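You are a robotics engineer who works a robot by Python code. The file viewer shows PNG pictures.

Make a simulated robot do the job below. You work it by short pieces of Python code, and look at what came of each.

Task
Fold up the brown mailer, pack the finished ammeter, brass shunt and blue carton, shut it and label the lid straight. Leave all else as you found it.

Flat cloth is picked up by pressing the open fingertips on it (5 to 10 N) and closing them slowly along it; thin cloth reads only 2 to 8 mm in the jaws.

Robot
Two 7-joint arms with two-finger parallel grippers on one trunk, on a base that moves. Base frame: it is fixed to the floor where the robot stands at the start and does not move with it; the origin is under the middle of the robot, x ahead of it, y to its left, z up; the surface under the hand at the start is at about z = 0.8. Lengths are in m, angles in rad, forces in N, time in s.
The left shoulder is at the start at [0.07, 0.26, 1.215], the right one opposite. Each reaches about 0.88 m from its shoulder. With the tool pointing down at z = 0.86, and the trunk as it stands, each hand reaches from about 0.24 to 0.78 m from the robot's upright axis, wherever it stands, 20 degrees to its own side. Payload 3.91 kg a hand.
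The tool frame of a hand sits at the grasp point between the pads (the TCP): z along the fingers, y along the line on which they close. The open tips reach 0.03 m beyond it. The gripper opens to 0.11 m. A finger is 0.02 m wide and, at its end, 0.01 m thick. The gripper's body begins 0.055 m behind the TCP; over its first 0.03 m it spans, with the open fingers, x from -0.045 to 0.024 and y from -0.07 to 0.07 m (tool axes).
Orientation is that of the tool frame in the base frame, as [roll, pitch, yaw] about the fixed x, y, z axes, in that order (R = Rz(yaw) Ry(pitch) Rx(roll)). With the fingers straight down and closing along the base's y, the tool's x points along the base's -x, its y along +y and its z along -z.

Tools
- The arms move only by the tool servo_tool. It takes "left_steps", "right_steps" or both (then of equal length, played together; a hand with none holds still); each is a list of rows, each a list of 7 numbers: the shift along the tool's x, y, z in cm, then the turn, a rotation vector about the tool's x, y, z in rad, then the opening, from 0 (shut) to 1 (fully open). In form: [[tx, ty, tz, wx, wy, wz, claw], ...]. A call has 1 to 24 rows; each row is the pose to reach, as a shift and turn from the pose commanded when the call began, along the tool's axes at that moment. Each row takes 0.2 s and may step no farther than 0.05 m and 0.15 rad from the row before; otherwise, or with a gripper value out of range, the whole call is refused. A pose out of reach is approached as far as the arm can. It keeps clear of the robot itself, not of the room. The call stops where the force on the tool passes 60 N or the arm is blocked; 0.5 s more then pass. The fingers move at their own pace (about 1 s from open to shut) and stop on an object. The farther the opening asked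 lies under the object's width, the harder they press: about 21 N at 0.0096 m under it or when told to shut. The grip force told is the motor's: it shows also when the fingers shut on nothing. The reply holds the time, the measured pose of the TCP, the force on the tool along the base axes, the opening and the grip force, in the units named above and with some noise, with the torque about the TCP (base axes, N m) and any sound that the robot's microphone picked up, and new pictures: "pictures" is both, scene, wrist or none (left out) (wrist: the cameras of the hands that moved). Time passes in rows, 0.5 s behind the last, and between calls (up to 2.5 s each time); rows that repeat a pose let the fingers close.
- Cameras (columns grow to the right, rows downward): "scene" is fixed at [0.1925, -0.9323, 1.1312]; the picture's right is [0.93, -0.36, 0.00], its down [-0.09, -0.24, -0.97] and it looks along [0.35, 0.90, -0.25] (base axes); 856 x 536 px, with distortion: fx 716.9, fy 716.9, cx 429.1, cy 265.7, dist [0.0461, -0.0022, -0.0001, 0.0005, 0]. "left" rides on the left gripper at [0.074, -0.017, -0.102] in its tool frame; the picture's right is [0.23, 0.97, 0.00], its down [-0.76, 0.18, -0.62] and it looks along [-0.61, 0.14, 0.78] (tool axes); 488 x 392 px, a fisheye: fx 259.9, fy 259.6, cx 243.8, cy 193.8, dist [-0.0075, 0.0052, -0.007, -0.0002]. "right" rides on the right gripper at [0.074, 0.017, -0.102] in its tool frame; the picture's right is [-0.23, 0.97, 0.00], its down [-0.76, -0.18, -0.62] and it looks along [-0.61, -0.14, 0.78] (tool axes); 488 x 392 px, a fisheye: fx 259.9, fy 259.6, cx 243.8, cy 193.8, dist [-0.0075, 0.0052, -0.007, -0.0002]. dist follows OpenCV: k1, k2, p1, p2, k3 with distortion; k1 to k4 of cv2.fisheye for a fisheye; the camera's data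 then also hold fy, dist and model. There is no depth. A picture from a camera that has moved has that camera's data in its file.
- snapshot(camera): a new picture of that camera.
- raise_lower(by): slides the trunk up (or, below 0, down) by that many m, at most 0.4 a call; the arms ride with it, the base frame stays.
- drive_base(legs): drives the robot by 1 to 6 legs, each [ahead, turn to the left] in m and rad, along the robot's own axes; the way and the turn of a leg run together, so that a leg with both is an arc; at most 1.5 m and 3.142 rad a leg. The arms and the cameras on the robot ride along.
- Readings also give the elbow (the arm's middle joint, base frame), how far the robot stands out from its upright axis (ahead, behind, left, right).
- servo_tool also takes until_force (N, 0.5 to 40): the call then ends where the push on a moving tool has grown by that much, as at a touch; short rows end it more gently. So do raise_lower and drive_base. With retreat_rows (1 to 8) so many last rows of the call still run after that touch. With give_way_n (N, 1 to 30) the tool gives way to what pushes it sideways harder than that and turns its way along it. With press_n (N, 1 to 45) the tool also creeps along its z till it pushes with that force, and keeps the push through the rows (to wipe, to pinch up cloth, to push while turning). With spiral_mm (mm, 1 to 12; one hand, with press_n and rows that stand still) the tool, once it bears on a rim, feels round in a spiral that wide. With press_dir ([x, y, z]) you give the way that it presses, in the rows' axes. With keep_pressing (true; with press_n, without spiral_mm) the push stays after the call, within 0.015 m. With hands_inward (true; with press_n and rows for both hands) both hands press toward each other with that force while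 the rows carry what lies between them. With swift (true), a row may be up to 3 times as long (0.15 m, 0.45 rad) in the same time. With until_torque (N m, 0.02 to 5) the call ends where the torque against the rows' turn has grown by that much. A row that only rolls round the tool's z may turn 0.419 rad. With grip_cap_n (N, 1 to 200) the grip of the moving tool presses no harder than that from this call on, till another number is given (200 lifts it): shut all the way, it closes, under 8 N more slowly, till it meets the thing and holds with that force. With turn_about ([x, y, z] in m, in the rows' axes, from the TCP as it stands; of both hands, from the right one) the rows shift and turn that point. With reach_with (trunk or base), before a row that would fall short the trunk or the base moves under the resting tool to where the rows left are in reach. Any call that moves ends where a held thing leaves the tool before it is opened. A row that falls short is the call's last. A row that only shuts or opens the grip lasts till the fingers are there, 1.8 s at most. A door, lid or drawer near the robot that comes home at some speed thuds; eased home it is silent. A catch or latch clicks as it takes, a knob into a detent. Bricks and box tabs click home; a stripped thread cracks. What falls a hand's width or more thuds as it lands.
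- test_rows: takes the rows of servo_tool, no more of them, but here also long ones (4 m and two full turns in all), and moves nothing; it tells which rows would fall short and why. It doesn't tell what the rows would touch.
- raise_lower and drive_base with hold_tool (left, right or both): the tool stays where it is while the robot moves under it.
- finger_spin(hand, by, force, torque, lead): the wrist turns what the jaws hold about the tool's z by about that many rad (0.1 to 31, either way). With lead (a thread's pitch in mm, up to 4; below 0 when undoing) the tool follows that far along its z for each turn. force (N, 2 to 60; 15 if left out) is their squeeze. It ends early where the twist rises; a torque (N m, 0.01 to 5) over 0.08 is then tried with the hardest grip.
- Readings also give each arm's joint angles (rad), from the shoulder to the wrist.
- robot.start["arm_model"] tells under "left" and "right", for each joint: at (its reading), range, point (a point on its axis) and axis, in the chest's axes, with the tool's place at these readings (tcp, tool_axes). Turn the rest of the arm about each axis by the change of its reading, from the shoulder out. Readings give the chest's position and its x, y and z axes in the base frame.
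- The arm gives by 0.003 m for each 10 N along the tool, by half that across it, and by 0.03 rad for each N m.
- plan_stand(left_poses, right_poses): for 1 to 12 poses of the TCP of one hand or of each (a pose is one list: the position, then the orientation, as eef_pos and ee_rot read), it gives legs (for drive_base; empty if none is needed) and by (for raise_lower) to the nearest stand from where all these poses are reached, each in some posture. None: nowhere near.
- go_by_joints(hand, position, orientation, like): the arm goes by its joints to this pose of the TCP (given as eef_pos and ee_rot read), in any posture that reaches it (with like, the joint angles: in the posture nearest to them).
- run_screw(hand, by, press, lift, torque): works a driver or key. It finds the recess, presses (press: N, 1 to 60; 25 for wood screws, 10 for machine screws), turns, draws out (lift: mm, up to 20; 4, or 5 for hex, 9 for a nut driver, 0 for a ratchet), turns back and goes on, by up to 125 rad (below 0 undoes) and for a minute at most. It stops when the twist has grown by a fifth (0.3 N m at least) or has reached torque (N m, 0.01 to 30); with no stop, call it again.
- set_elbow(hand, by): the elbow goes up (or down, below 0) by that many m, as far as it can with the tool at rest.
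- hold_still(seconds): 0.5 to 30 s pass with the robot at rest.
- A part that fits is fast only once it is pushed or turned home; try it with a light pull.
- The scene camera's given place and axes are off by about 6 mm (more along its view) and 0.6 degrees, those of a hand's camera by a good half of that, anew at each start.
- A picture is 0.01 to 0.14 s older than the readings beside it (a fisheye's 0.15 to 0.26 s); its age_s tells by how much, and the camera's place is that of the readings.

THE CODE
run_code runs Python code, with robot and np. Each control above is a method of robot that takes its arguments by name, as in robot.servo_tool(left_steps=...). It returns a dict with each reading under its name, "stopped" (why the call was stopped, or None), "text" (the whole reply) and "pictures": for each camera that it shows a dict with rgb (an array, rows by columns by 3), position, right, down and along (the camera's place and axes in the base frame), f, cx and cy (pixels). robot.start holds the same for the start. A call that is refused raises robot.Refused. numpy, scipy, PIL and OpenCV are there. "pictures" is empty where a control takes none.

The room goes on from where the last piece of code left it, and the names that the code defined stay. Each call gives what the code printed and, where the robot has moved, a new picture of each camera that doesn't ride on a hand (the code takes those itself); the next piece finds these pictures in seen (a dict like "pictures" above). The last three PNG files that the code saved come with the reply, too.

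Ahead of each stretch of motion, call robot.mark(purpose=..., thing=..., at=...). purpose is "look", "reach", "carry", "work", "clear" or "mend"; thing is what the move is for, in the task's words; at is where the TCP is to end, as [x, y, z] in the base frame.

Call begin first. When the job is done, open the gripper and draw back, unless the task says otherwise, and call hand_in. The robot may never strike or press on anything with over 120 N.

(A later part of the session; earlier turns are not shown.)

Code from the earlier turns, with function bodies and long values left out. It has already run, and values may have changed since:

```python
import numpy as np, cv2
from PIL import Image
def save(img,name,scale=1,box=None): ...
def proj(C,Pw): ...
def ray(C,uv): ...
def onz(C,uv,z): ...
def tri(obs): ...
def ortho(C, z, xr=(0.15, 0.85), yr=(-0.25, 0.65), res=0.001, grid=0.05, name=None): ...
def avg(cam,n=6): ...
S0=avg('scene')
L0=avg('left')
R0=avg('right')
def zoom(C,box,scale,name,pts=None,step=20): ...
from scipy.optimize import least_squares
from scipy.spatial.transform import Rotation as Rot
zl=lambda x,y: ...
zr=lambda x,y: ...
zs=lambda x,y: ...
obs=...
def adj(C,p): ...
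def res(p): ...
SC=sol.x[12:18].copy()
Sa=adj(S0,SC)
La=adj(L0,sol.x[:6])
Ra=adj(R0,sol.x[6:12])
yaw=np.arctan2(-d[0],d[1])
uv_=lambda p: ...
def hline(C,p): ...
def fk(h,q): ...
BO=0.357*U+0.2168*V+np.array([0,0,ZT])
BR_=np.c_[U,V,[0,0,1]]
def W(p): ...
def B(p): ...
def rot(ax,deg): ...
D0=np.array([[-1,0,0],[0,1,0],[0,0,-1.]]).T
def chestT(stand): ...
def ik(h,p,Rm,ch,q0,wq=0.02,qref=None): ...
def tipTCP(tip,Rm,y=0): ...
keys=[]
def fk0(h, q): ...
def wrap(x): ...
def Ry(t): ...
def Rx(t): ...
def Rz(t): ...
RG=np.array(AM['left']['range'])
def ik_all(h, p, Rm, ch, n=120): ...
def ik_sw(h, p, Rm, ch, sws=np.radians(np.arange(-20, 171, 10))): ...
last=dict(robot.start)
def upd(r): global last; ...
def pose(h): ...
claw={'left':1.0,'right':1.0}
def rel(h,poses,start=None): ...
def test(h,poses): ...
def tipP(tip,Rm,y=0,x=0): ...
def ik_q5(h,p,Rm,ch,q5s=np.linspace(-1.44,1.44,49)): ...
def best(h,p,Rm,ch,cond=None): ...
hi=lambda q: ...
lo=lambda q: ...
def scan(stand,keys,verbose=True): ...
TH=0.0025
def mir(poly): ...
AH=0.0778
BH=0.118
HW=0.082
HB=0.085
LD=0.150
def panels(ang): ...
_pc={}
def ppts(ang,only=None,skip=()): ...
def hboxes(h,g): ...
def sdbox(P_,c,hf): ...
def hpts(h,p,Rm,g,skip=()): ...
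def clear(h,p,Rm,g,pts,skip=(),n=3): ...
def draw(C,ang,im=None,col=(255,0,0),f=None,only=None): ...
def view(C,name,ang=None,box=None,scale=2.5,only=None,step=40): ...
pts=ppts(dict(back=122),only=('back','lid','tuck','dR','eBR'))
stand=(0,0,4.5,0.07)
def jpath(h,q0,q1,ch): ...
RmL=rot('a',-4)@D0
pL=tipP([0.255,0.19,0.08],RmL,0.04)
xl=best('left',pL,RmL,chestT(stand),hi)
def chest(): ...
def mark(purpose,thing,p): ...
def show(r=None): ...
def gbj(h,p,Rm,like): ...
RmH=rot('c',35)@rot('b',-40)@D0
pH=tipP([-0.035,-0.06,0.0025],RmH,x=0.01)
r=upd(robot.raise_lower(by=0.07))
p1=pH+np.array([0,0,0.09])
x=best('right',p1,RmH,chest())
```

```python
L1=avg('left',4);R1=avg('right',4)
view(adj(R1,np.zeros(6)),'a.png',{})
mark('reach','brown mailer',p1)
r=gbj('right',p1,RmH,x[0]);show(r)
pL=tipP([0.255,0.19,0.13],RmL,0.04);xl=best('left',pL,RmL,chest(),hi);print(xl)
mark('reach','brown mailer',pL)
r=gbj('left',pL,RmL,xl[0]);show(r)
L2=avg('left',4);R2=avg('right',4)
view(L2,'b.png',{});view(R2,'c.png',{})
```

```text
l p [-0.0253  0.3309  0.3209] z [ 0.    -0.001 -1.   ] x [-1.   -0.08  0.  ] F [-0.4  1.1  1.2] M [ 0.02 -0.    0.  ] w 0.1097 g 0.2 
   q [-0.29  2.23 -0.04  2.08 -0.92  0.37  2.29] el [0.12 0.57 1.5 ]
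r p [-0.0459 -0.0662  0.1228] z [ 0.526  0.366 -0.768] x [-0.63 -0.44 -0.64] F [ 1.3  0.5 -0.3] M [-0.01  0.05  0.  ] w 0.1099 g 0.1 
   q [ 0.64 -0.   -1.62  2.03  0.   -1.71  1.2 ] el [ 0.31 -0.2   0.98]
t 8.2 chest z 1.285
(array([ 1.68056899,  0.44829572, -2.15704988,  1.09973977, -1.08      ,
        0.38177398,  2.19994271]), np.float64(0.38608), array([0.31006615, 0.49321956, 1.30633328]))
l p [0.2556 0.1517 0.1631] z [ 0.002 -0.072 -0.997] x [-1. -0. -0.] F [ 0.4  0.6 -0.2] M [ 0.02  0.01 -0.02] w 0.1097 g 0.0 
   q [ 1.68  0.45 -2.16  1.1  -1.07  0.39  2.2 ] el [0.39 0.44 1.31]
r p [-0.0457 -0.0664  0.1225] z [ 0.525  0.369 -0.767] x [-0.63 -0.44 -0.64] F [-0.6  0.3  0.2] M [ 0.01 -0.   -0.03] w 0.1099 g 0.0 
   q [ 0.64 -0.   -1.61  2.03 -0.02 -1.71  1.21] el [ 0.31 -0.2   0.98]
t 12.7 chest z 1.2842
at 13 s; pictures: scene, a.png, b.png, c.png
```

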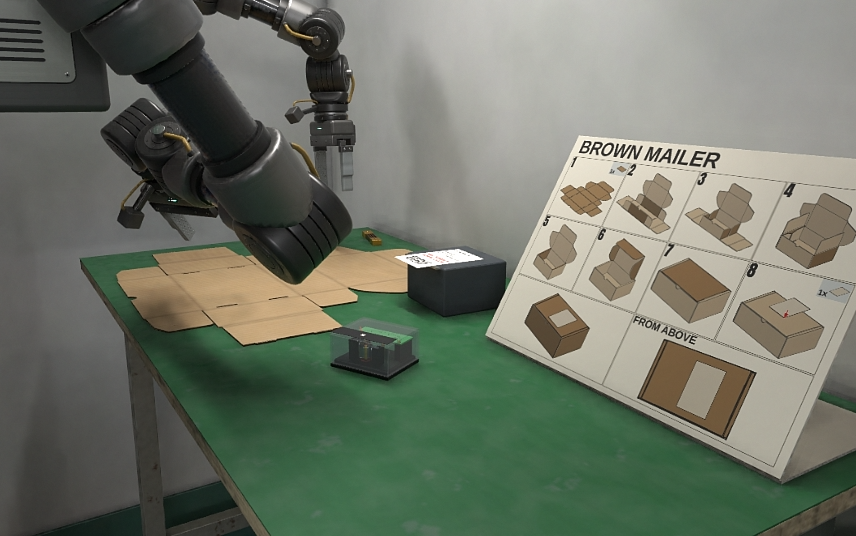

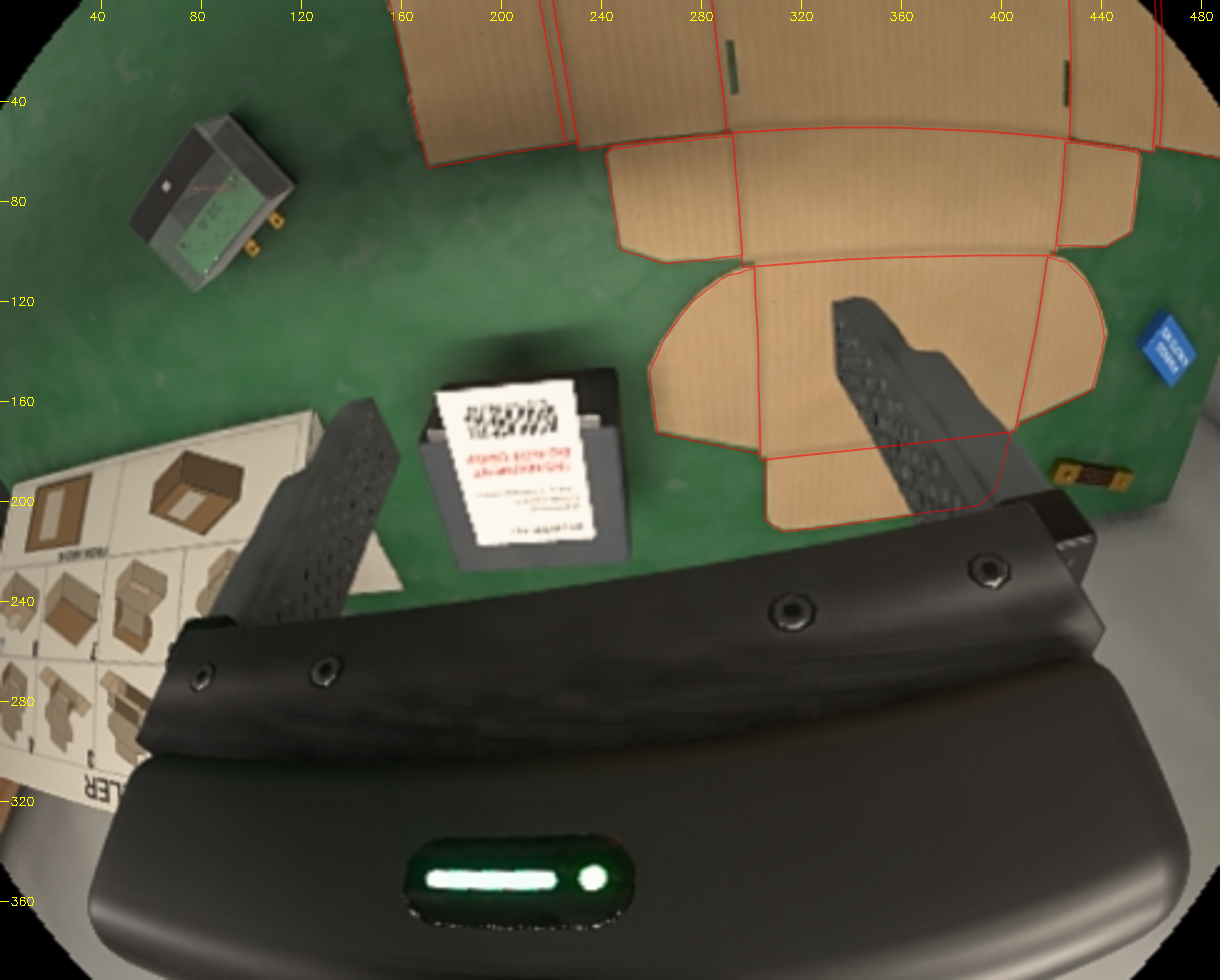

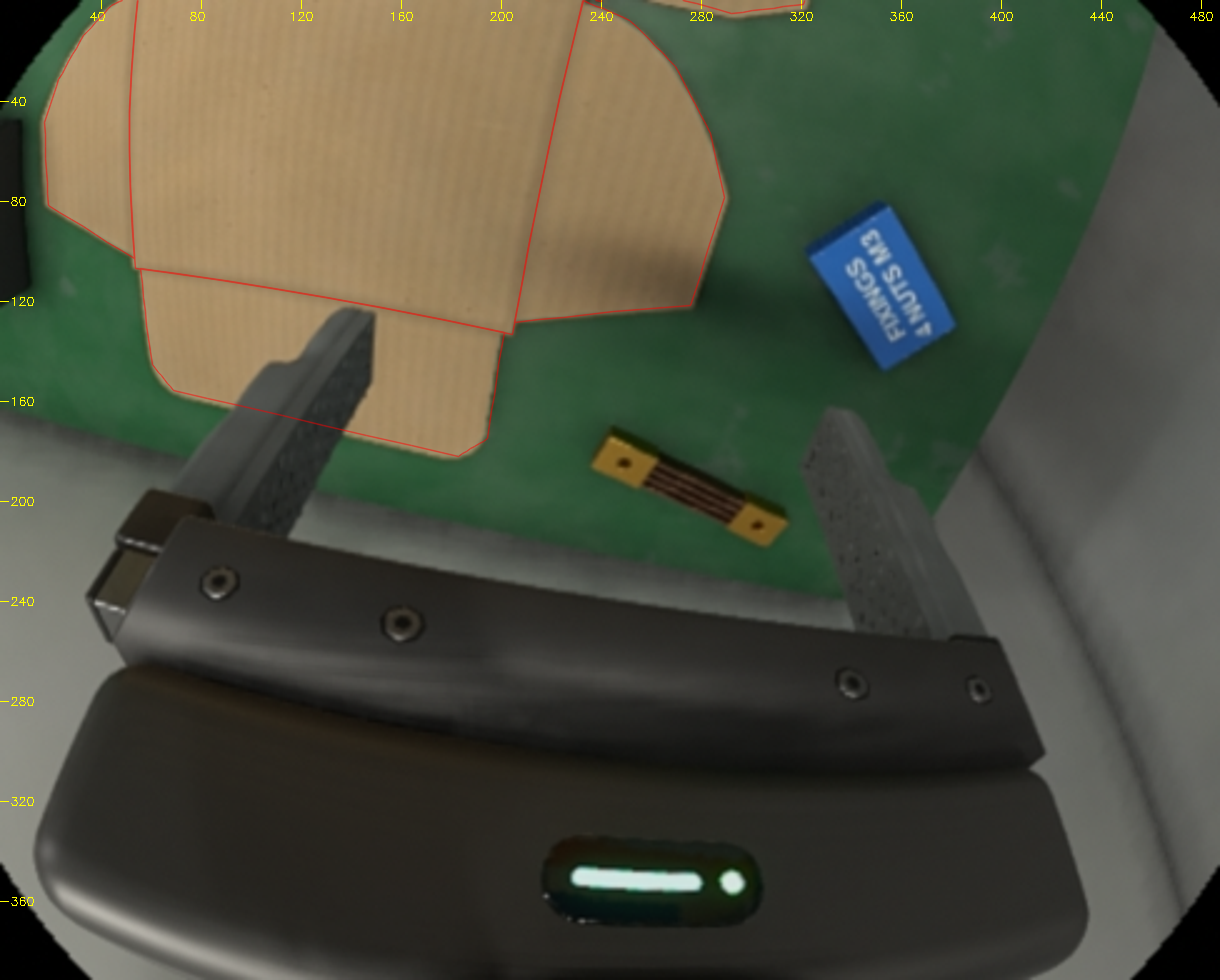

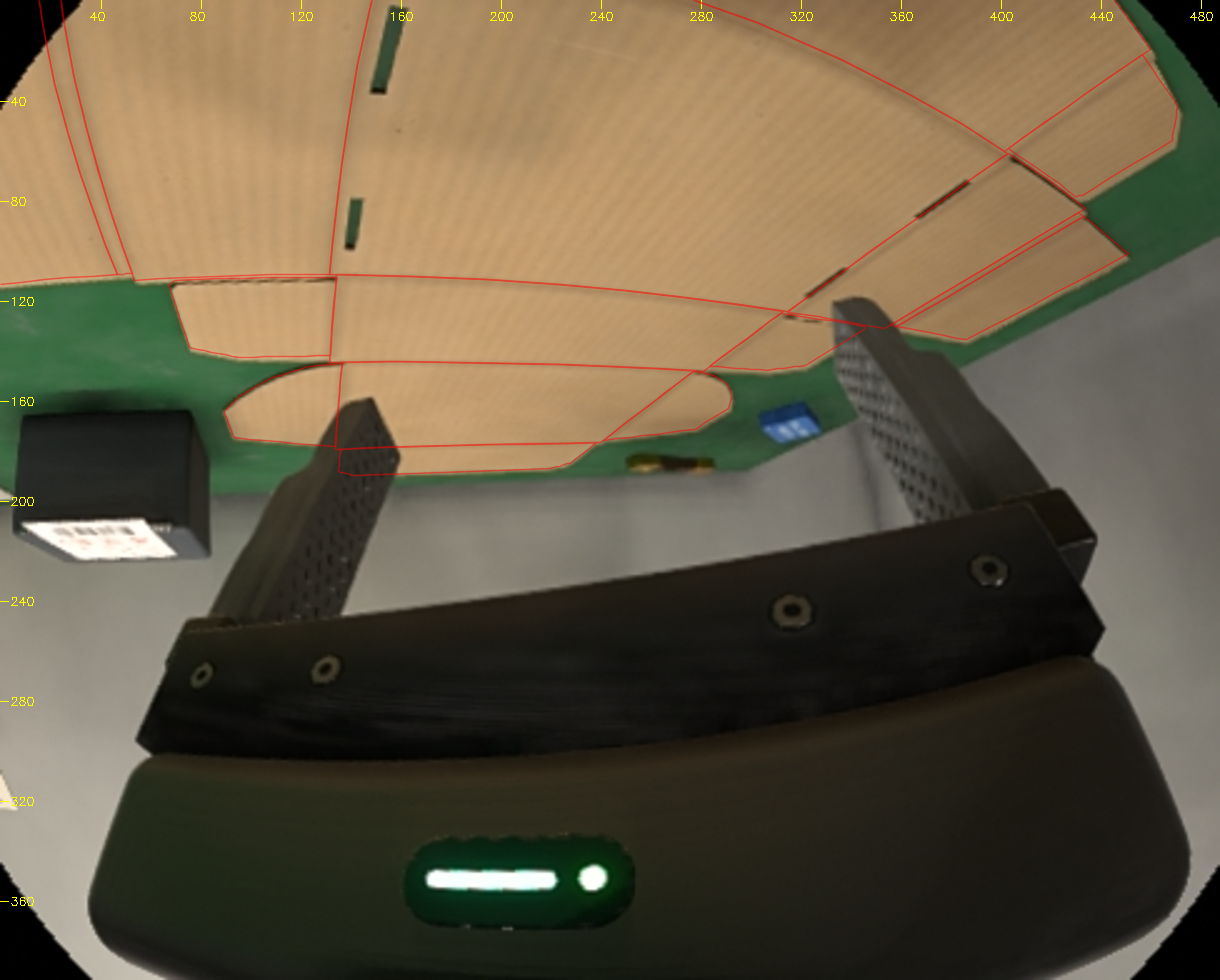

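```python
from scipy.spatial.transform import Slerp
def lerp(A,Bp,t):
    return (np.array(A[0])*(1-t)+np.array(Bp[0])*t, A[1]@Rot.from_rotvec(Rot.from_matrix(A[1].T@Bp[1]).as_rotvec()*t).as_matrix(), A[2]*(1-t)+Bp[2]*t)
def cur(h): p,Rm=pose(h);return (p,Rm,claw[h])
def path(h,wps,dp=0.035,dr=0.13,start=None,n=None,smooth=0):
    # rows through the waypoints at even pace; smooth rounds the corners
    P_=[start or cur(h)]+list(wps)
    if smooth:
        for _ in range(smooth):
            Q=[P_[0]]
            for i in range(len(P_)-1):
                if i>0:Q.append(lerp(P_[i],P_[i+1],.25))
                if i<len(P_)-2:Q.append(lerp(P_[i],P_[i+1],.75))
            P_=Q+[P_[-1]]
    c=[0]
    for A,Bp in zip(P_,P_[1:]):
        c.append(c[-1]+max(np.linalg.norm(np.array(Bp[0])-A[0])/dp,Rot.from_matrix(A[1].T@Bp[1]).magnitude()/dr,abs(A[2]-Bp[2])/0.22,1e-6))
    n=n or max(1,int(np.ceil(c[-1]-1e-6)));out=[]
    for s in np.linspace(0,c[-1],n+1)[1:]:
        i=min(np.searchsorted(c,s-1e-12)-1,len(P_)-2);i=max(i,0);out.append(lerp(P_[i],P_[i+1],(s-c[i])/(c[i+1]-c[i])))
    return out
def fl(rows): return [[float(x) for x in r] for r in rows]
def go(left=None,right=None,**kw):
    n=max(len(x) for x in(left,right) if x);a={}
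    for h,ps in(('left',left),('right',right)):
        if ps: ps=list(ps)+[ps[-1]]*(n-len(ps));a[h+'_steps']=fl(rel(h,ps))
    r=upd(robot.servo_tool(**a,pictures='none',**kw))
    for h,ps in(('left',left),('right',right)):
        if ps: claw[h]=ps[-1][2]
    return r
def simq(h,poses,q=None,ch=None,every=1,pr=True):
    cp,cR=ch or chest();q=np.array(last[h+'_joint angles'] if q is None else q,float);out=[]
    for k,(p,Rm,g) in enumerate(poses):
        pl=cR.T@(W(p)-cp);Rl=cR.T@BR_@Rm
        for it in range(30):
            pp,RR,P_,axs=fk0(h,q);e=np.r_[pl-pp,0.3*Rot.from_matrix(Rl@RR.T).as_rotvec()]
            if np.linalg.norm(e)<1e-4:break
            J=np.r_[np.cross(axs,pp-P_).T,0.3*axs.T];w=np.ones(7)
            for _ in range(2):
                dq=(J*w).T@np.linalg.solve((J*w)@J.T+1e-4*np.eye(6),e)
                m=np.where(dq>0,RG[:,1]-q,q-RG[:,0]);w=np.clip(m/0.3,1e-3,1)**2
            dq*=min(1,0.1/np.abs(dq).max());q=np.clip(q+dq,RG[:,0]+.02,RG[:,1]-.02)
        out.append(q.copy())
        if pr and (k%every==every-1 or k==len(poses)-1): print('  ',k,'e%.3f'%np.linalg.norm(e),q.round(2),'el',uv_(cp+cR@P_[3]).round(2))
    return out
pr_=path('right',[(pH+[0,0,0.008],RmH,0.7)],dp=0.025)
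_=simq('right',pr_)
print('elbow px',proj(Sa,np.array(last['right_elbow'])))
for n,(ps,pr) in dict(c1=((331,365),(R0,(334/2.5,135/2.5))),).items(): pass
for nm,s,r0,r1 in [('base near',zs(0,0),None,None)][:0]: pass
print([uv_(onz(Sa,p,0.795)) for p in[(331,366),(388,380),(419,362)]])
Sx=avg('scene',3);view(adj(Sx,SC),'a.png',None,(90,60,440,390),3.5)
```

```text
0 e0.000 [ 0.66  0.01 -1.66  2.   -0.02 -1.66  1.27] el [ 0.32 -0.21  0.98]
   1 e0.000 [ 0.68  0.01 -1.72  1.95 -0.02 -1.6   1.33] el [ 0.32 -0.21  0.99]
   2 e0.000 [ 0.7   0.01 -1.78  1.9  -0.02 -1.55  1.39] el [ 0.33 -0.21  0.99]
   3 e0.000 [ 0.73  0.01 -1.85  1.85 -0.   -1.5   1.45] el [ 0.33 -0.21  1.  ]
elbow px [291.48264795 220.69142726]
[array([ 0.3586, -0.1919,  0.795 ]), array([ 0.3983, -0.2645,  0.795 ]), array([ 0.457 , -0.2355,  0.795 ])]
at 13 s; pictures: a.png
```

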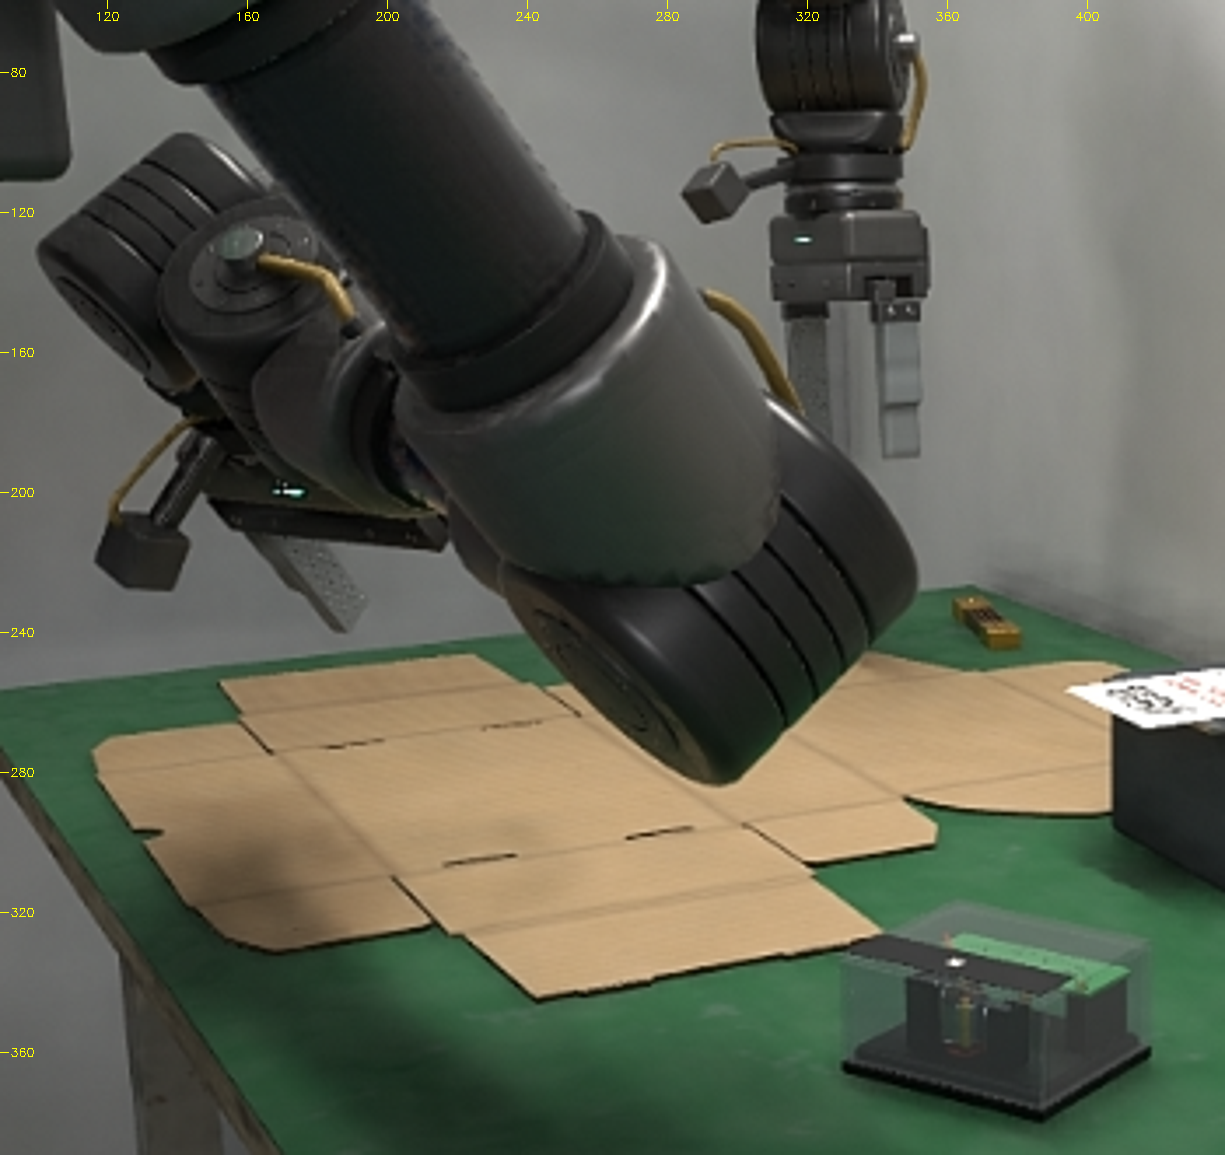

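```python
gL=0.7; wL=0.055*gL
pL1=tipP([0.254,0.186,0.006],RmL,wL)
mark('reach','brown mailer',pH)
pl_=path('left',[(pL1,RmL,gL)],n=5);pr_=path('right',[(pH+[0,0,0.005],RmH,0.7)],n=5)
r=go(pl_,pr_);show(r)
def press(h,N,d=(0,0,-1),rows=5,keep=True):
    c=cur(h);return go(**{h:[c]*rows},press_n=N,press_dir=[float(x) for x in c[1].T@np.array(d,float)],**({'keep_pressing':True} if keep else {}))
if not r['stopped'] and last['right_elbow'][2]>0.95:
    mark('work','brown mailer',pH)
    r=press('right',24,rows=6);show(r)
    p,Rm=pose('right');print('tips',p+Rm@[0.01,0.043,0.03],p+Rm@[0.01,-0.043,0.03])
L3=avg('left',3);view(L3,'a.png',{})
```

```text
> left joints allow a turn about the tool's z of: [5.411, -1.571]
  > right joints allow a turn about the tool's z of: [3.142, -4.189]
l p [0.2536 0.1513 0.0382] z [ 0.    -0.071 -0.998] x [-1. -0. -0.] F [0.8 0.4 1.6] M [ 0.1  -0.03  0.01] w 0.0776 g 0.1 
   q [ 1.42  0.35 -2.18  0.82 -0.93  0.38  2.12] el [0.39 0.4  1.21]
r p [-0.0423 -0.067   0.0373] z [ 0.532  0.37  -0.762] x [-0.62 -0.44 -0.65] F [ 0.9 -0.6  3. ] M [ 0.05 -0.08 -0.01] w 0.0767 g 0.1 
   q [ 0.74  0.01 -1.86  1.84  0.01 -1.49  1.44] el [ 0.34 -0.21  0.99]
t 14.2 chest z 1.2848
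  > right joints allow a turn about the tool's z of: [3.316, -3.665]
l p [0.2523 0.1497 0.0396] z [ 0.    -0.071 -0.998] x [-1. -0. -0.] F [ 0.3 -0.6  0.1] M [-0.02  0.    0.  ] w 0.0775 g 0.0 
   q [ 1.42  0.35 -2.18  0.82 -0.93  0.38  2.12] el [0.39 0.4  1.21]
r p [-0.0426 -0.0672  0.0368] z [ 0.537  0.377 -0.755] x [-0.62 -0.43 -0.66] F [ 1.3 -1.8 24.5] M [ 0.11 -0.32  0.04] w 0.0767 g 0.1 
   q [ 0.75  0.   -1.89  1.84  0.03 -1.48  1.46] el [ 0.34 -0.2   1.  ]
t 15.6 chest z 1.2845
tips [-0.05736299 -0.02500224  0.00761028] [-0.00801059 -0.09543192  0.00757179]
at 16 s; pictures: scene, a.png
```

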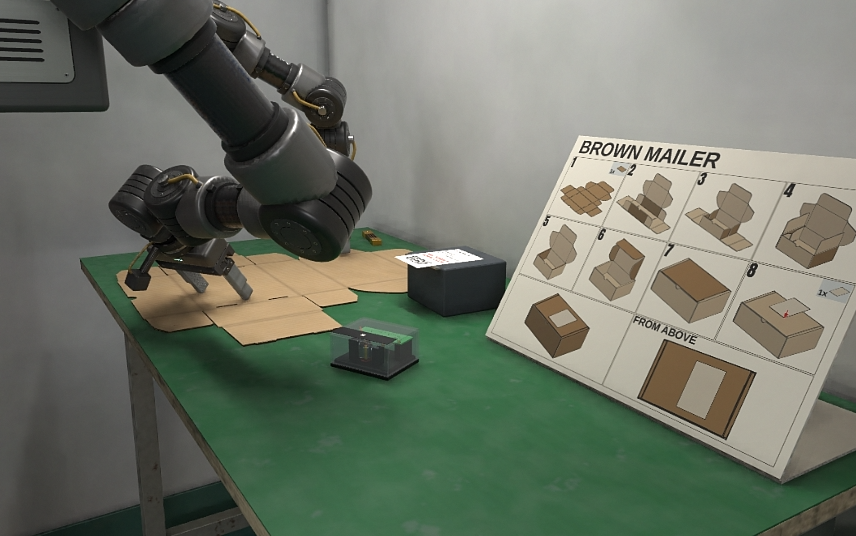

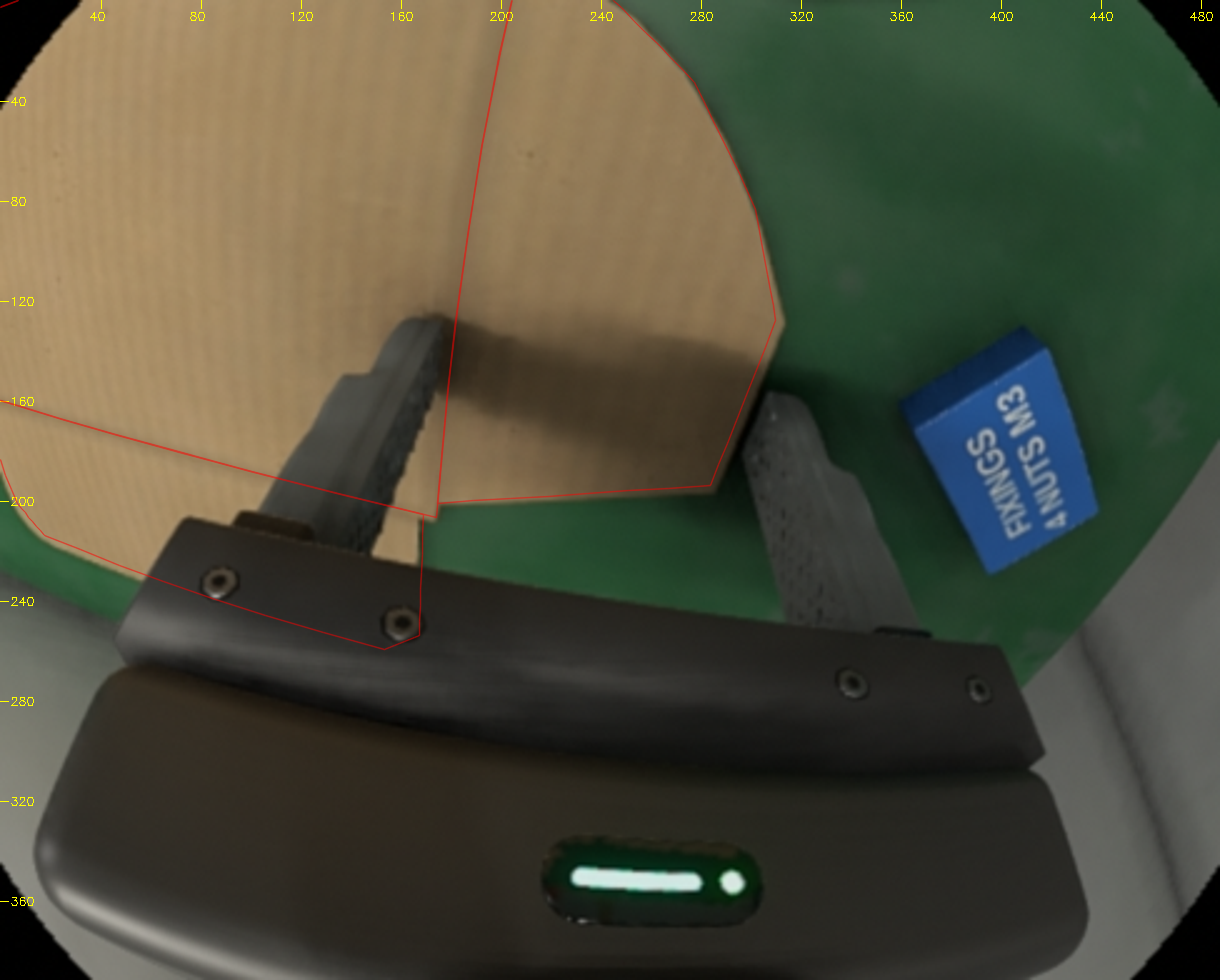

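```python
from scipy.ndimage import map_coordinates
ZT=0.800
def cadj(C,p,hand=True):
    # correction in the camera's own axes
    A=np.c_[C['right'],C['down'],C['along']];u_,_,vt=np.linalg.svd(A);A=u_@vt
    A2=A@Rot.from_rotvec(p[3:]).as_matrix();D=dict(C);D['position']=C['position']+A@p[:3];D['right'],D['down'],D['along']=A2.T;return D
# straight outline pieces of the left half, as vertex pairs
VX=dict(f0=(-.160,.02),f1=(-.160,.112),e1=(-.158,.12),e2=(-.155,.163),e3=(-.142,.188),e4=(-.085,.188),
 i0=(-.073,.21),i1=(-.071,.291),i2=(-.058,.291),i3=(-.022,.291),d1=(.229,.181),d2=(.279,.181),d3=(.307,.108),t0=(.314,.104),t1=(.37,.104),t2=(.388,.088))
segs=[]
def model(m):
    AHW,e1,e2,e3a,eb,ia0,ia1,ib,d1,d2,db,d3,tb,ta,sb,sa0,sa1,oa=m
    S_=[((-AHW,.02),(-AHW,.11))]
    for s in(1,-1):
        S_+=[((s*e1,.12),(s*e2,.163)),((s*e2,.163),(s*e3a,eb)),((s*e3a,eb),(s*.085,eb)),((s*ia0,.21),(s*ia1,ib)),((s*ia1,ib),(s*.058,ib)),((s*.02,ib),(0,ib)),((s*oa,.191),(s*oa,.201))]
    S_+=[((d1,db),(d2,db)),((d2,db),(d3,.108)),((.316,tb),(.368,tb)),((ta,.085),(ta,0))]
    S_=np.array(S_);return np.r_[S_,S_*[1,-1]]
m0=np.array([.160,.158,.155,.142,.188,.073,.071,.291,.229,.279,.181,.307,.104,.388,0,0,0,.078])
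views=[('L',L0),('L',L1),('L',L2),('L',L3),('R',R0),('R',R1),('R',R2),('S',S0)]
def unpack(p):
    return dict(L=p[0:6],R=p[6:12],S=p[12:18]),p[18:21],p[21:21+len(m0)],p[21+len(m0):].reshape(-1,3)
def wpts(ab,bp):
    y_=yaw+bp[2];c,s=np.cos(y_),np.sin(y_)
    return np.c_[BO[0]+bp[0]+c*ab[:,0]-s*ab[:,1],BO[1]+bp[1]+s*ab[:,0]+c*ab[:,1],np.full(len(ab),ZT+TH)]
ts=np.linspace(0.15,0.85,6)
def samples(m):
    S_=model(m);return (S_[:,0,None]*(1-ts[None,:,None])+S_[:,1,None]*ts[None,:,None]).reshape(-1,2),np.repeat(S_[:,1]-S_[:,0],len(ts),0)
def measure(p):
    cs,bp,m,jit=unpack(p);ab,dd=samples(m);M_=[]
    for vi,(k,C) in enumerate(views):
        D=cadj(C,cs[k]);D['position']=D['position']+jit[vi];uv=proj(D,wpts(ab,bp));uv2=proj(D,wpts(ab+0.02*dd,bp));t=uv2-uv;t/=np.linalg.norm(t,axis=1)[:,None]+1e-12;nn=np.c_[-t[:,1],t[:,0]]
        img=C['rgb'].astype(float);H_,W_=img.shape[:2];idx=[];pt=[];no=[]
        for i in range(len(ab)):
            if not(6<uv[i,0]<W_-6 and 5<uv[i,1]<H_-6):continue
            s=np.arange(-4.5,4.51,0.25);q=uv[i]+s[:,None]*nn[i]
            Rr,G=[map_coordinates(img[...,c],[q[:,1],q[:,0]],order=1) for c in(0,1)]
            if Rr[0]<Rr[-1]: Rr,G,s=Rr[::-1],G[::-1],s[::-1]
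            if not(Rr[0]>G[0]*1.1 and Rr[0]>90 and G[-1]>Rr[-1]*1.2):continue
            lin=Rr**2.2;hi_,lo_=lin[:4].mean(),lin.min();j=np.argmax(lin<(hi_+lo_)/2)
            if j<3:continue
            f=(lin[j-1]-(hi_+lo_)/2)/(lin[j-1]-lin[j]);idx.append(i);pt.append(uv[i]+(s[j-1]+f*(s[j]-s[j-1]))*nn[i]);no.append(nn[i])
        M_.append((np.array(idx,int),np.array(pt).reshape(-1,2),np.array(no).reshape(-1,2)))
    return M_
def resid(p,M_):
    cs,bp,m,jit=unpack(p);ab,_=samples(m);r=[]
    for vi,((k,C),(idx,pt,no)) in enumerate(zip(views,M_)):
        if len(idx):
            D=cadj(C,cs[k]);D['position']=D['position']+jit[vi];r.append(((proj(D,wpts(ab[idx],bp))-pt)*no).sum(1)/0.6)
    for k,s in(('L',.55),('R',.55),('S',1)): r+=[cs[k][:3]/(.004*s),cs[k][3:]/(.007*s)]
    r+=[(m-m0)/0.004,jit.ravel()/0.0006];return np.concatenate(r)
p=np.r_[np.zeros(21),m0,np.zeros(3*len(views))]
for it in range(4):
    M_=measure(p);so=least_squares(resid,p,args=(M_,),x_scale=0.002,loss='soft_l1');p=so.x
    print([len(x[0]) for x in M_],so.cost)
CAL,bp,mfit,jit=unpack(p);print(CAL,bp,mfit.round(4),jit.round(4),sep='\n')
```

```text
[94, 83, 43, 11, 53, 108, 123, 20] 52.804548383844605
[95, 87, 44, 11, 53, 113, 128, 61] 67.56420445450794
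[95, 86, 45, 11, 53, 113, 130, 124] 90.6079112514744
[95, 86, 45, 11, 53, 113, 130, 135] 98.94619198547157
{'L': array([ 0.00125411, -0.00184983, -0.00377498, -0.001245  ,  0.00393299,
       -0.00463477]), 'R': array([-0.00020959,  0.00152804, -0.0005986 , -0.00169397,  0.00472   ,
       -0.00441619]), 'S': array([-0.05636638,  0.01321937,  0.01971283,  0.01674933,  0.04283538,
       -0.00222253])}
[-0.00054086  0.00057029  0.00472439]
[0.1602 0.1569 0.1538 0.1411 0.1871 0.0731 0.0704 0.2891 0.229  0.2761
 0.1806 0.3022 0.1022 0.3858 0.     0.     0.     0.0776]
[[ 0.0005  0.0009 -0.0003]
 [-0.0028  0.0001  0.0005]
 [-0.0001 -0.0004 -0.0001]
 [ 0.0002 -0.0005  0.0001]
 [-0.0001 -0.0002 -0.0001]
 [ 0.0004  0.0004  0.0003]
 [-0.     -0.0002 -0.0002]
 [-0.0001  0.0001 -0.0001]]
at 16 s; pictures: none, as the robot has not moved
```

```python
views=[('L',L0),('L',L1),('L',L2),('L',L3),('R',R0),('R',R1),('R',R2)]
p=np.r_[np.zeros(21),m0,np.zeros(3*len(views))]
for it in range(4):
    M_=measure(p);so=least_squares(resid,p,args=(M_,),x_scale=0.002,loss='soft_l1');p=so.x
print([len(x[0]) for x in M_],so.cost)
CAL,bp,mfit,jit=unpack(p);print(CAL,bp,mfit.round(4),jit.round(4),sep='\n')
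def cal(C,k): return cadj(C,CAL[k])
# scene camera from points measured with the hand cameras
P3={}
for n,o in obs.items():
    P3[n]=np.mean([onz(cal(dict(L=L0,R=R0)[c],c),uv,ZT+TH) for c,uv in o.items() if c!='S'],0)
def rs(q):
    D=cadj(S0,q);return np.r_[np.concatenate([(proj(D,P3[n])-obs[n]['S'])/0.5 for n in obs]),q[:3]/0.005,q[3:]/0.008]
s2=least_squares(rs,np.zeros(6),x_scale=0.002,loss='soft_l1');CAL['S']=s2.x;print(s2.cost,s2.x.round(4))
BO=np.array([BO[0]+bp[0],BO[1]+bp[1],ZT]);byaw=yaw+bp[2];BR_=Rz(byaw)
for n in P3: print(n,B(P3[n]).round(4))
view(cal(L3,'L'),'a.png',{});view(cal(R2,'R'),'b.png',{});view(cal(S0,'S'),'c.png',{},(105,235,425,355),5)
show()
```

```text
[95, 87, 45, 11, 53, 113, 130] 26.624757550166997
{'L': array([ 0.0007618 , -0.00237124, -0.00357066, -0.00135289,  0.00346189,
       -0.00384727]), 'R': array([-0.00014353,  0.00102535, -0.00050831, -0.00182276,  0.00397387,
       -0.00395263]), 'S': array([-2.78973771e-24,  1.21420449e-22,  5.52991492e-23, -1.02736446e-22,
        2.57824502e-23, -2.03339395e-22])}
[-0.00067001  0.00038309  0.00380411]
[ 0.1591  0.1565  0.1534  0.1409  0.1868  0.073   0.0702  0.2886  0.229
  0.2757  0.1803  0.3017  0.102   0.3852  0.     -0.     -0.      0.0774]
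[[ 0.0007  0.0009 -0.0003]
 [-0.0025  0.0001  0.0003]
 [-0.0002 -0.0004 -0.0001]
 [ 0.0002 -0.0005  0.0001]
 [-0.0004 -0.0001 -0.0001]
 [ 0.0003  0.0005  0.0002]
 [ 0.0002 -0.0002 -0.    ]]
15.10240655455335 [ 0.0084 -0.0019  0.0087  0.0063  0.     -0.0069]
BL [0.0773 0.1147 0.0025]
BR [ 0.0782 -0.1161  0.0025]
Lout [0.0771 0.2011 0.0025]
Lin [0.0693 0.2888 0.0025]
Rout [ 0.0774 -0.2024  0.0025]
Rin [ 0.0708 -0.2888  0.0025]
Rear1 [ 0.1403 -0.1882  0.0025]
Rear2 [ 0.154  -0.1636  0.0025]
nL [0.1605 0.1071 0.0025]
nR [ 0.161  -0.1087  0.0025]
sRBb [ 0.0555 -0.113   0.0025]
sRBf [ 0.0237 -0.1128  0.0025]
sRFb [-0.0254 -0.1132  0.0025]
sLBb [0.0552 0.1107 0.0025]
sLBf [0.0237 0.111  0.0025]
Ldust [0.2744 0.1795 0.0025]
Lear1 [0.1401 0.1861 0.0025]
lidFL [0.3013 0.1067 0.0025]
l p [0.2535 0.1482 0.0346] z [-0.    -0.071 -0.998] x [-1.  0. -0.] F [ 0.3 -0.6  0.1] M [-0.02  0.    0.  ] w 0.0775 g 0.0 
   q [ 1.42  0.35 -2.18  0.82 -0.93  0.38  2.12] el [0.39 0.4  1.21]
r p [-0.0423 -0.0675  0.0318] z [ 0.538  0.374 -0.755] x [-0.62 -0.43 -0.66] F [ 1.3 -1.9 24.5] M [ 0.11 -0.32  0.04] w 0.0767 g 0.1 
   q [ 0.75  0.   -1.89  1.84  0.03 -1.48  1.46] el [ 0.34 -0.2   1.  ]
t 15.6 chest z 1.2845
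at 16 s; pictures: a.png, b.png, c.png
```

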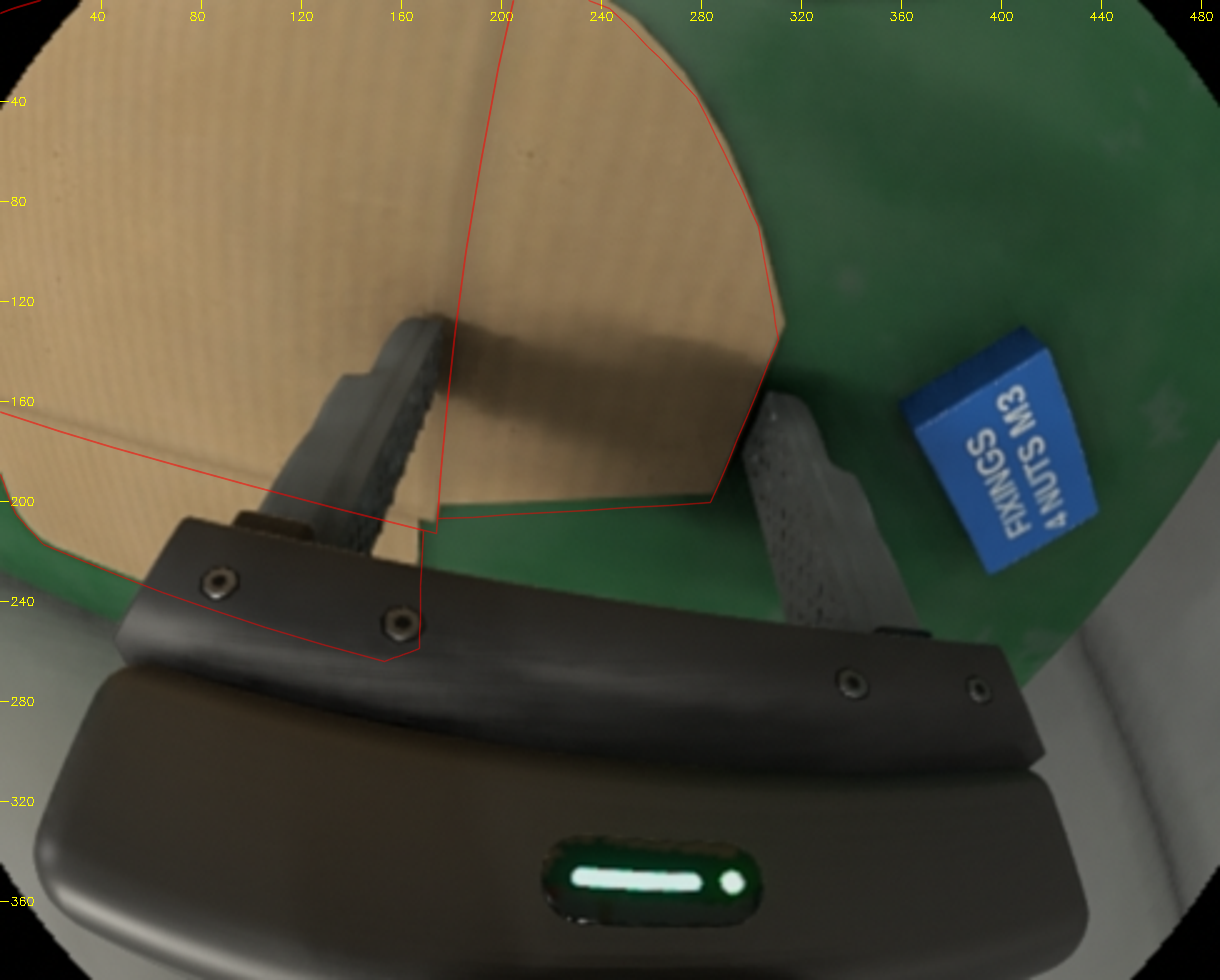

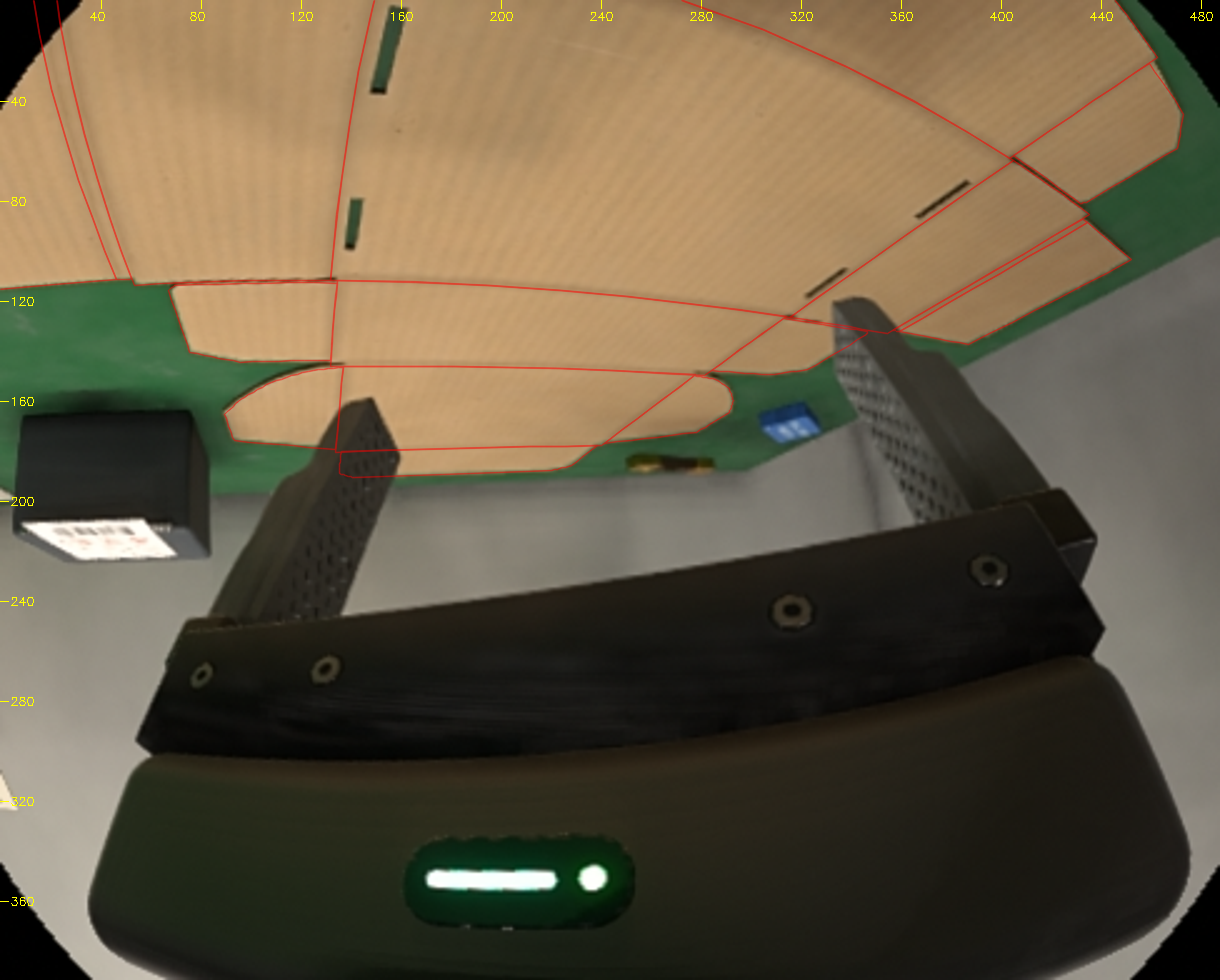

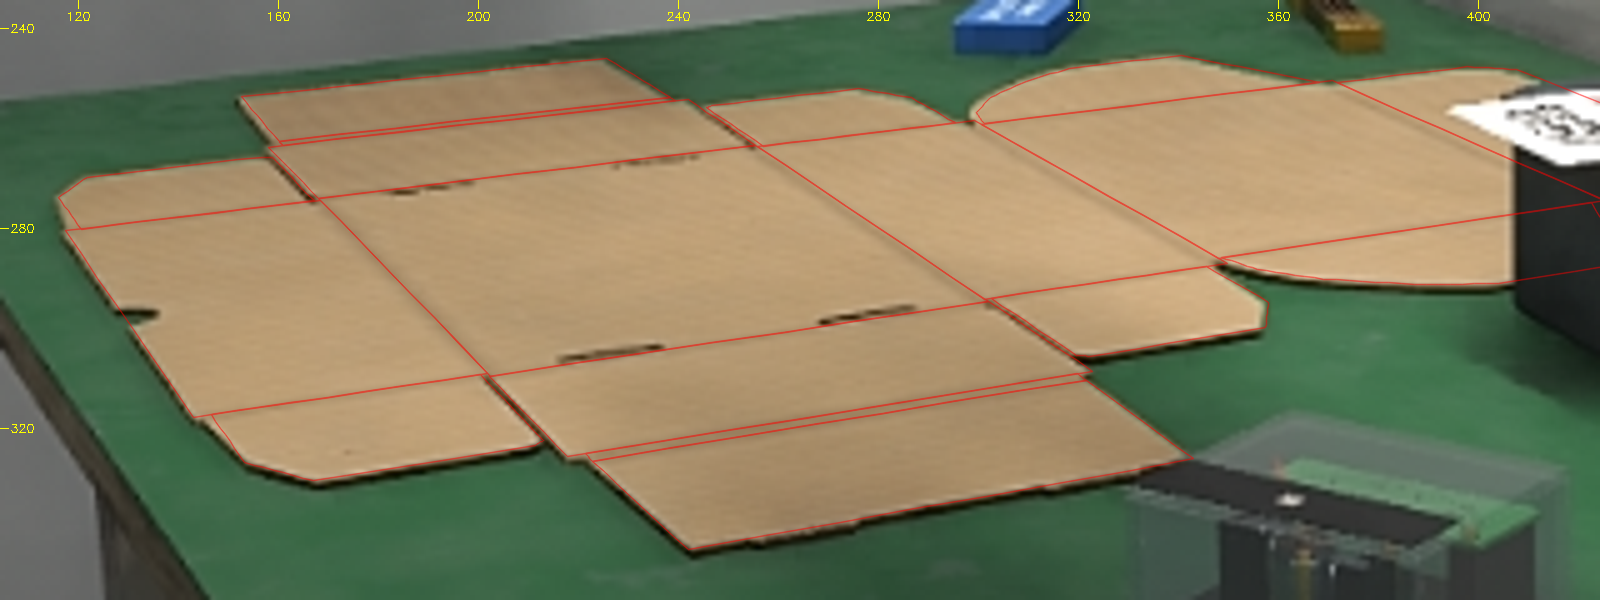

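```python
HB=0.0833;LD=0.1465;HW=0.0813;_pc.clear()
def padpt(h,sg=1,x=0):
    p,Rm=pose(h);return p+Rm@np.array([x,sg*last[h+'_width']/2,0.03])
def shift(h,d,n):
    c=cur(h);return [(c[0]+np.array(d)*(k+1)/n,c[1],c[2]) for k in range(n)]
mark('reach','brown mailer',pose('left')[0]+[0,-0.004,-0.002])
r=go(left=shift('left',[0,-0.001,-0.004],8),until_force=2.5);show(r);print(padpt('left'))
```

```text
STOPPED: stopped in row 4 (left hand): the force on the tool changed by as much as was asked; the commanded pose now lies on the row's line, as far along as the tool got
  > left joints allow a turn about the tool's z of: [5.411, -1.571]
  > stopped in row 4 (left hand): the force on the tool changed by as much as was asked; the commanded pose now lies on the row's line, as far along as the tool got
l p [0.2539 0.1465 0.0334] z [-0.    -0.069 -0.998] x [-1.  0.  0.] F [-0.4 -0.2  1. ] M [0.04 0.01 0.06] w 0.0775 g 0.0 
   q [ 1.42  0.35 -2.18  0.83 -0.93  0.37  2.12] el [0.39 0.4  1.21]
r p [-0.0423 -0.0675  0.0318] z [ 0.539  0.374 -0.754] x [-0.62 -0.43 -0.66] F [ 1.4 -2.8 23.8] M [ 0.08 -0.28  0.02] w 0.0767 g 0.1 
   q [ 0.76  0.   -1.89  1.84  0.03 -1.48  1.46] el [ 0.34 -0.2   1.  ]
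t 16.8 chest z 1.2845
[0.25399458 0.18311733 0.00081467]
at 17 s; pictures: scene
```

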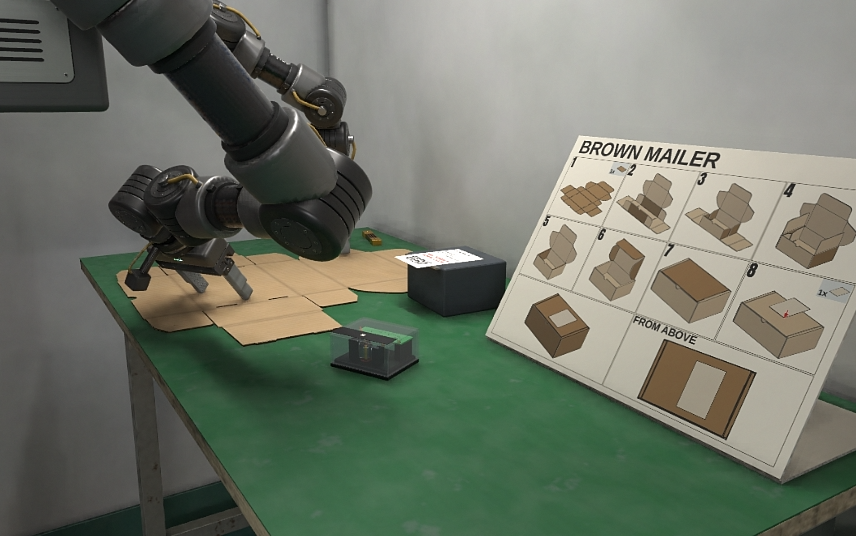

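```python
mark('work','brown mailer',pose('left')[0]+[0,-0.006,0.02])
r=go(left=shift('left',[0,-0.006,0.0002],12),until_force=2.5);show(r);print(padpt('left'))
if r['stopped']:
    c=cur('left');hs=[0,0,0.0015,0.003,0.005,0.0075,0.01,0.013,0.016,0.019,0.022,0.022]
    ps=[(c[0]+[0,-0.7*(0.072-np.sqrt(0.072**2-h_**2)),h_],c[1],c[2]) for h_ in hs]
    r=go(left=ps,press_n=3.5,press_dir=[float(x) for x in c[1].T@np.array([0,-1.,0])]);show(r);print(padpt('left'))
L4=cal(avg('left',3),'L');R4=cal(avg('right',3),'R');view(L4,'a.png',{});view(R4,'b.png',{})
```

```text
STOPPED: stopped in row 10 (left hand): the force on the tool changed by as much as was asked; the commanded pose now lies on the row's line, as far along as the tool got
  > left joints allow a turn about the tool's z of: [5.411, -1.571]
  > stopped in row 10 (left hand): the force on the tool changed by as much as was asked; the commanded pose now lies on the row's line, as far along as the tool got
l p [0.2544 0.1453 0.0341] z [-0.    -0.069 -0.998] x [-1.  0.  0.] F [ 0.2  0.6 -0.4] M [ 0.09 -0.01 -0.01] w 0.0777 g 0.6 
   q [ 1.42  0.35 -2.17  0.83 -0.93  0.37  2.12] el [0.39 0.4  1.21]
r p [-0.0423 -0.0675  0.0318] z [ 0.538  0.373 -0.756] x [-0.62 -0.43 -0.65] F [ 2.3 -2.3 24. ] M [ 0.07 -0.3   0.03] w 0.0767 g 0.1 
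   q [ 0.75  0.   -1.89  1.84  0.03 -1.48  1.46] el [ 0.34 -0.21  1.  ]
t 19.3 chest z 1.2845
[0.2544956  0.18201324 0.00150781]
  > left joints allow a turn about the tool's z of: [5.411, -1.396]
l p [0.2543 0.1391 0.0545] z [-0.    -0.066 -0.998] x [-1.  0. -0.] F [ 0.4 -0.3 -0.3] M [ 0.01 -0.02 -0.01] w 0.0775 g 0.2 
   q [ 1.46  0.37 -2.14  0.9  -0.97  0.34  2.14] el [0.4  0.4  1.23]
r p [-0.0423 -0.0675  0.0318] z [ 0.54   0.372 -0.755] x [-0.62 -0.43 -0.66] F [ 0.7 -2.8 24.1] M [ 0.13 -0.32  0.02] w 0.0767 g 0.0 
   q [ 0.75  0.   -1.89  1.84  0.03 -1.48  1.46] el [ 0.34 -0.2   1.  ]
t 21.9 chest z 1.2845
[0.25450669 0.17582966 0.02202462]
at 22 s; pictures: scene, a.png, b.png
```

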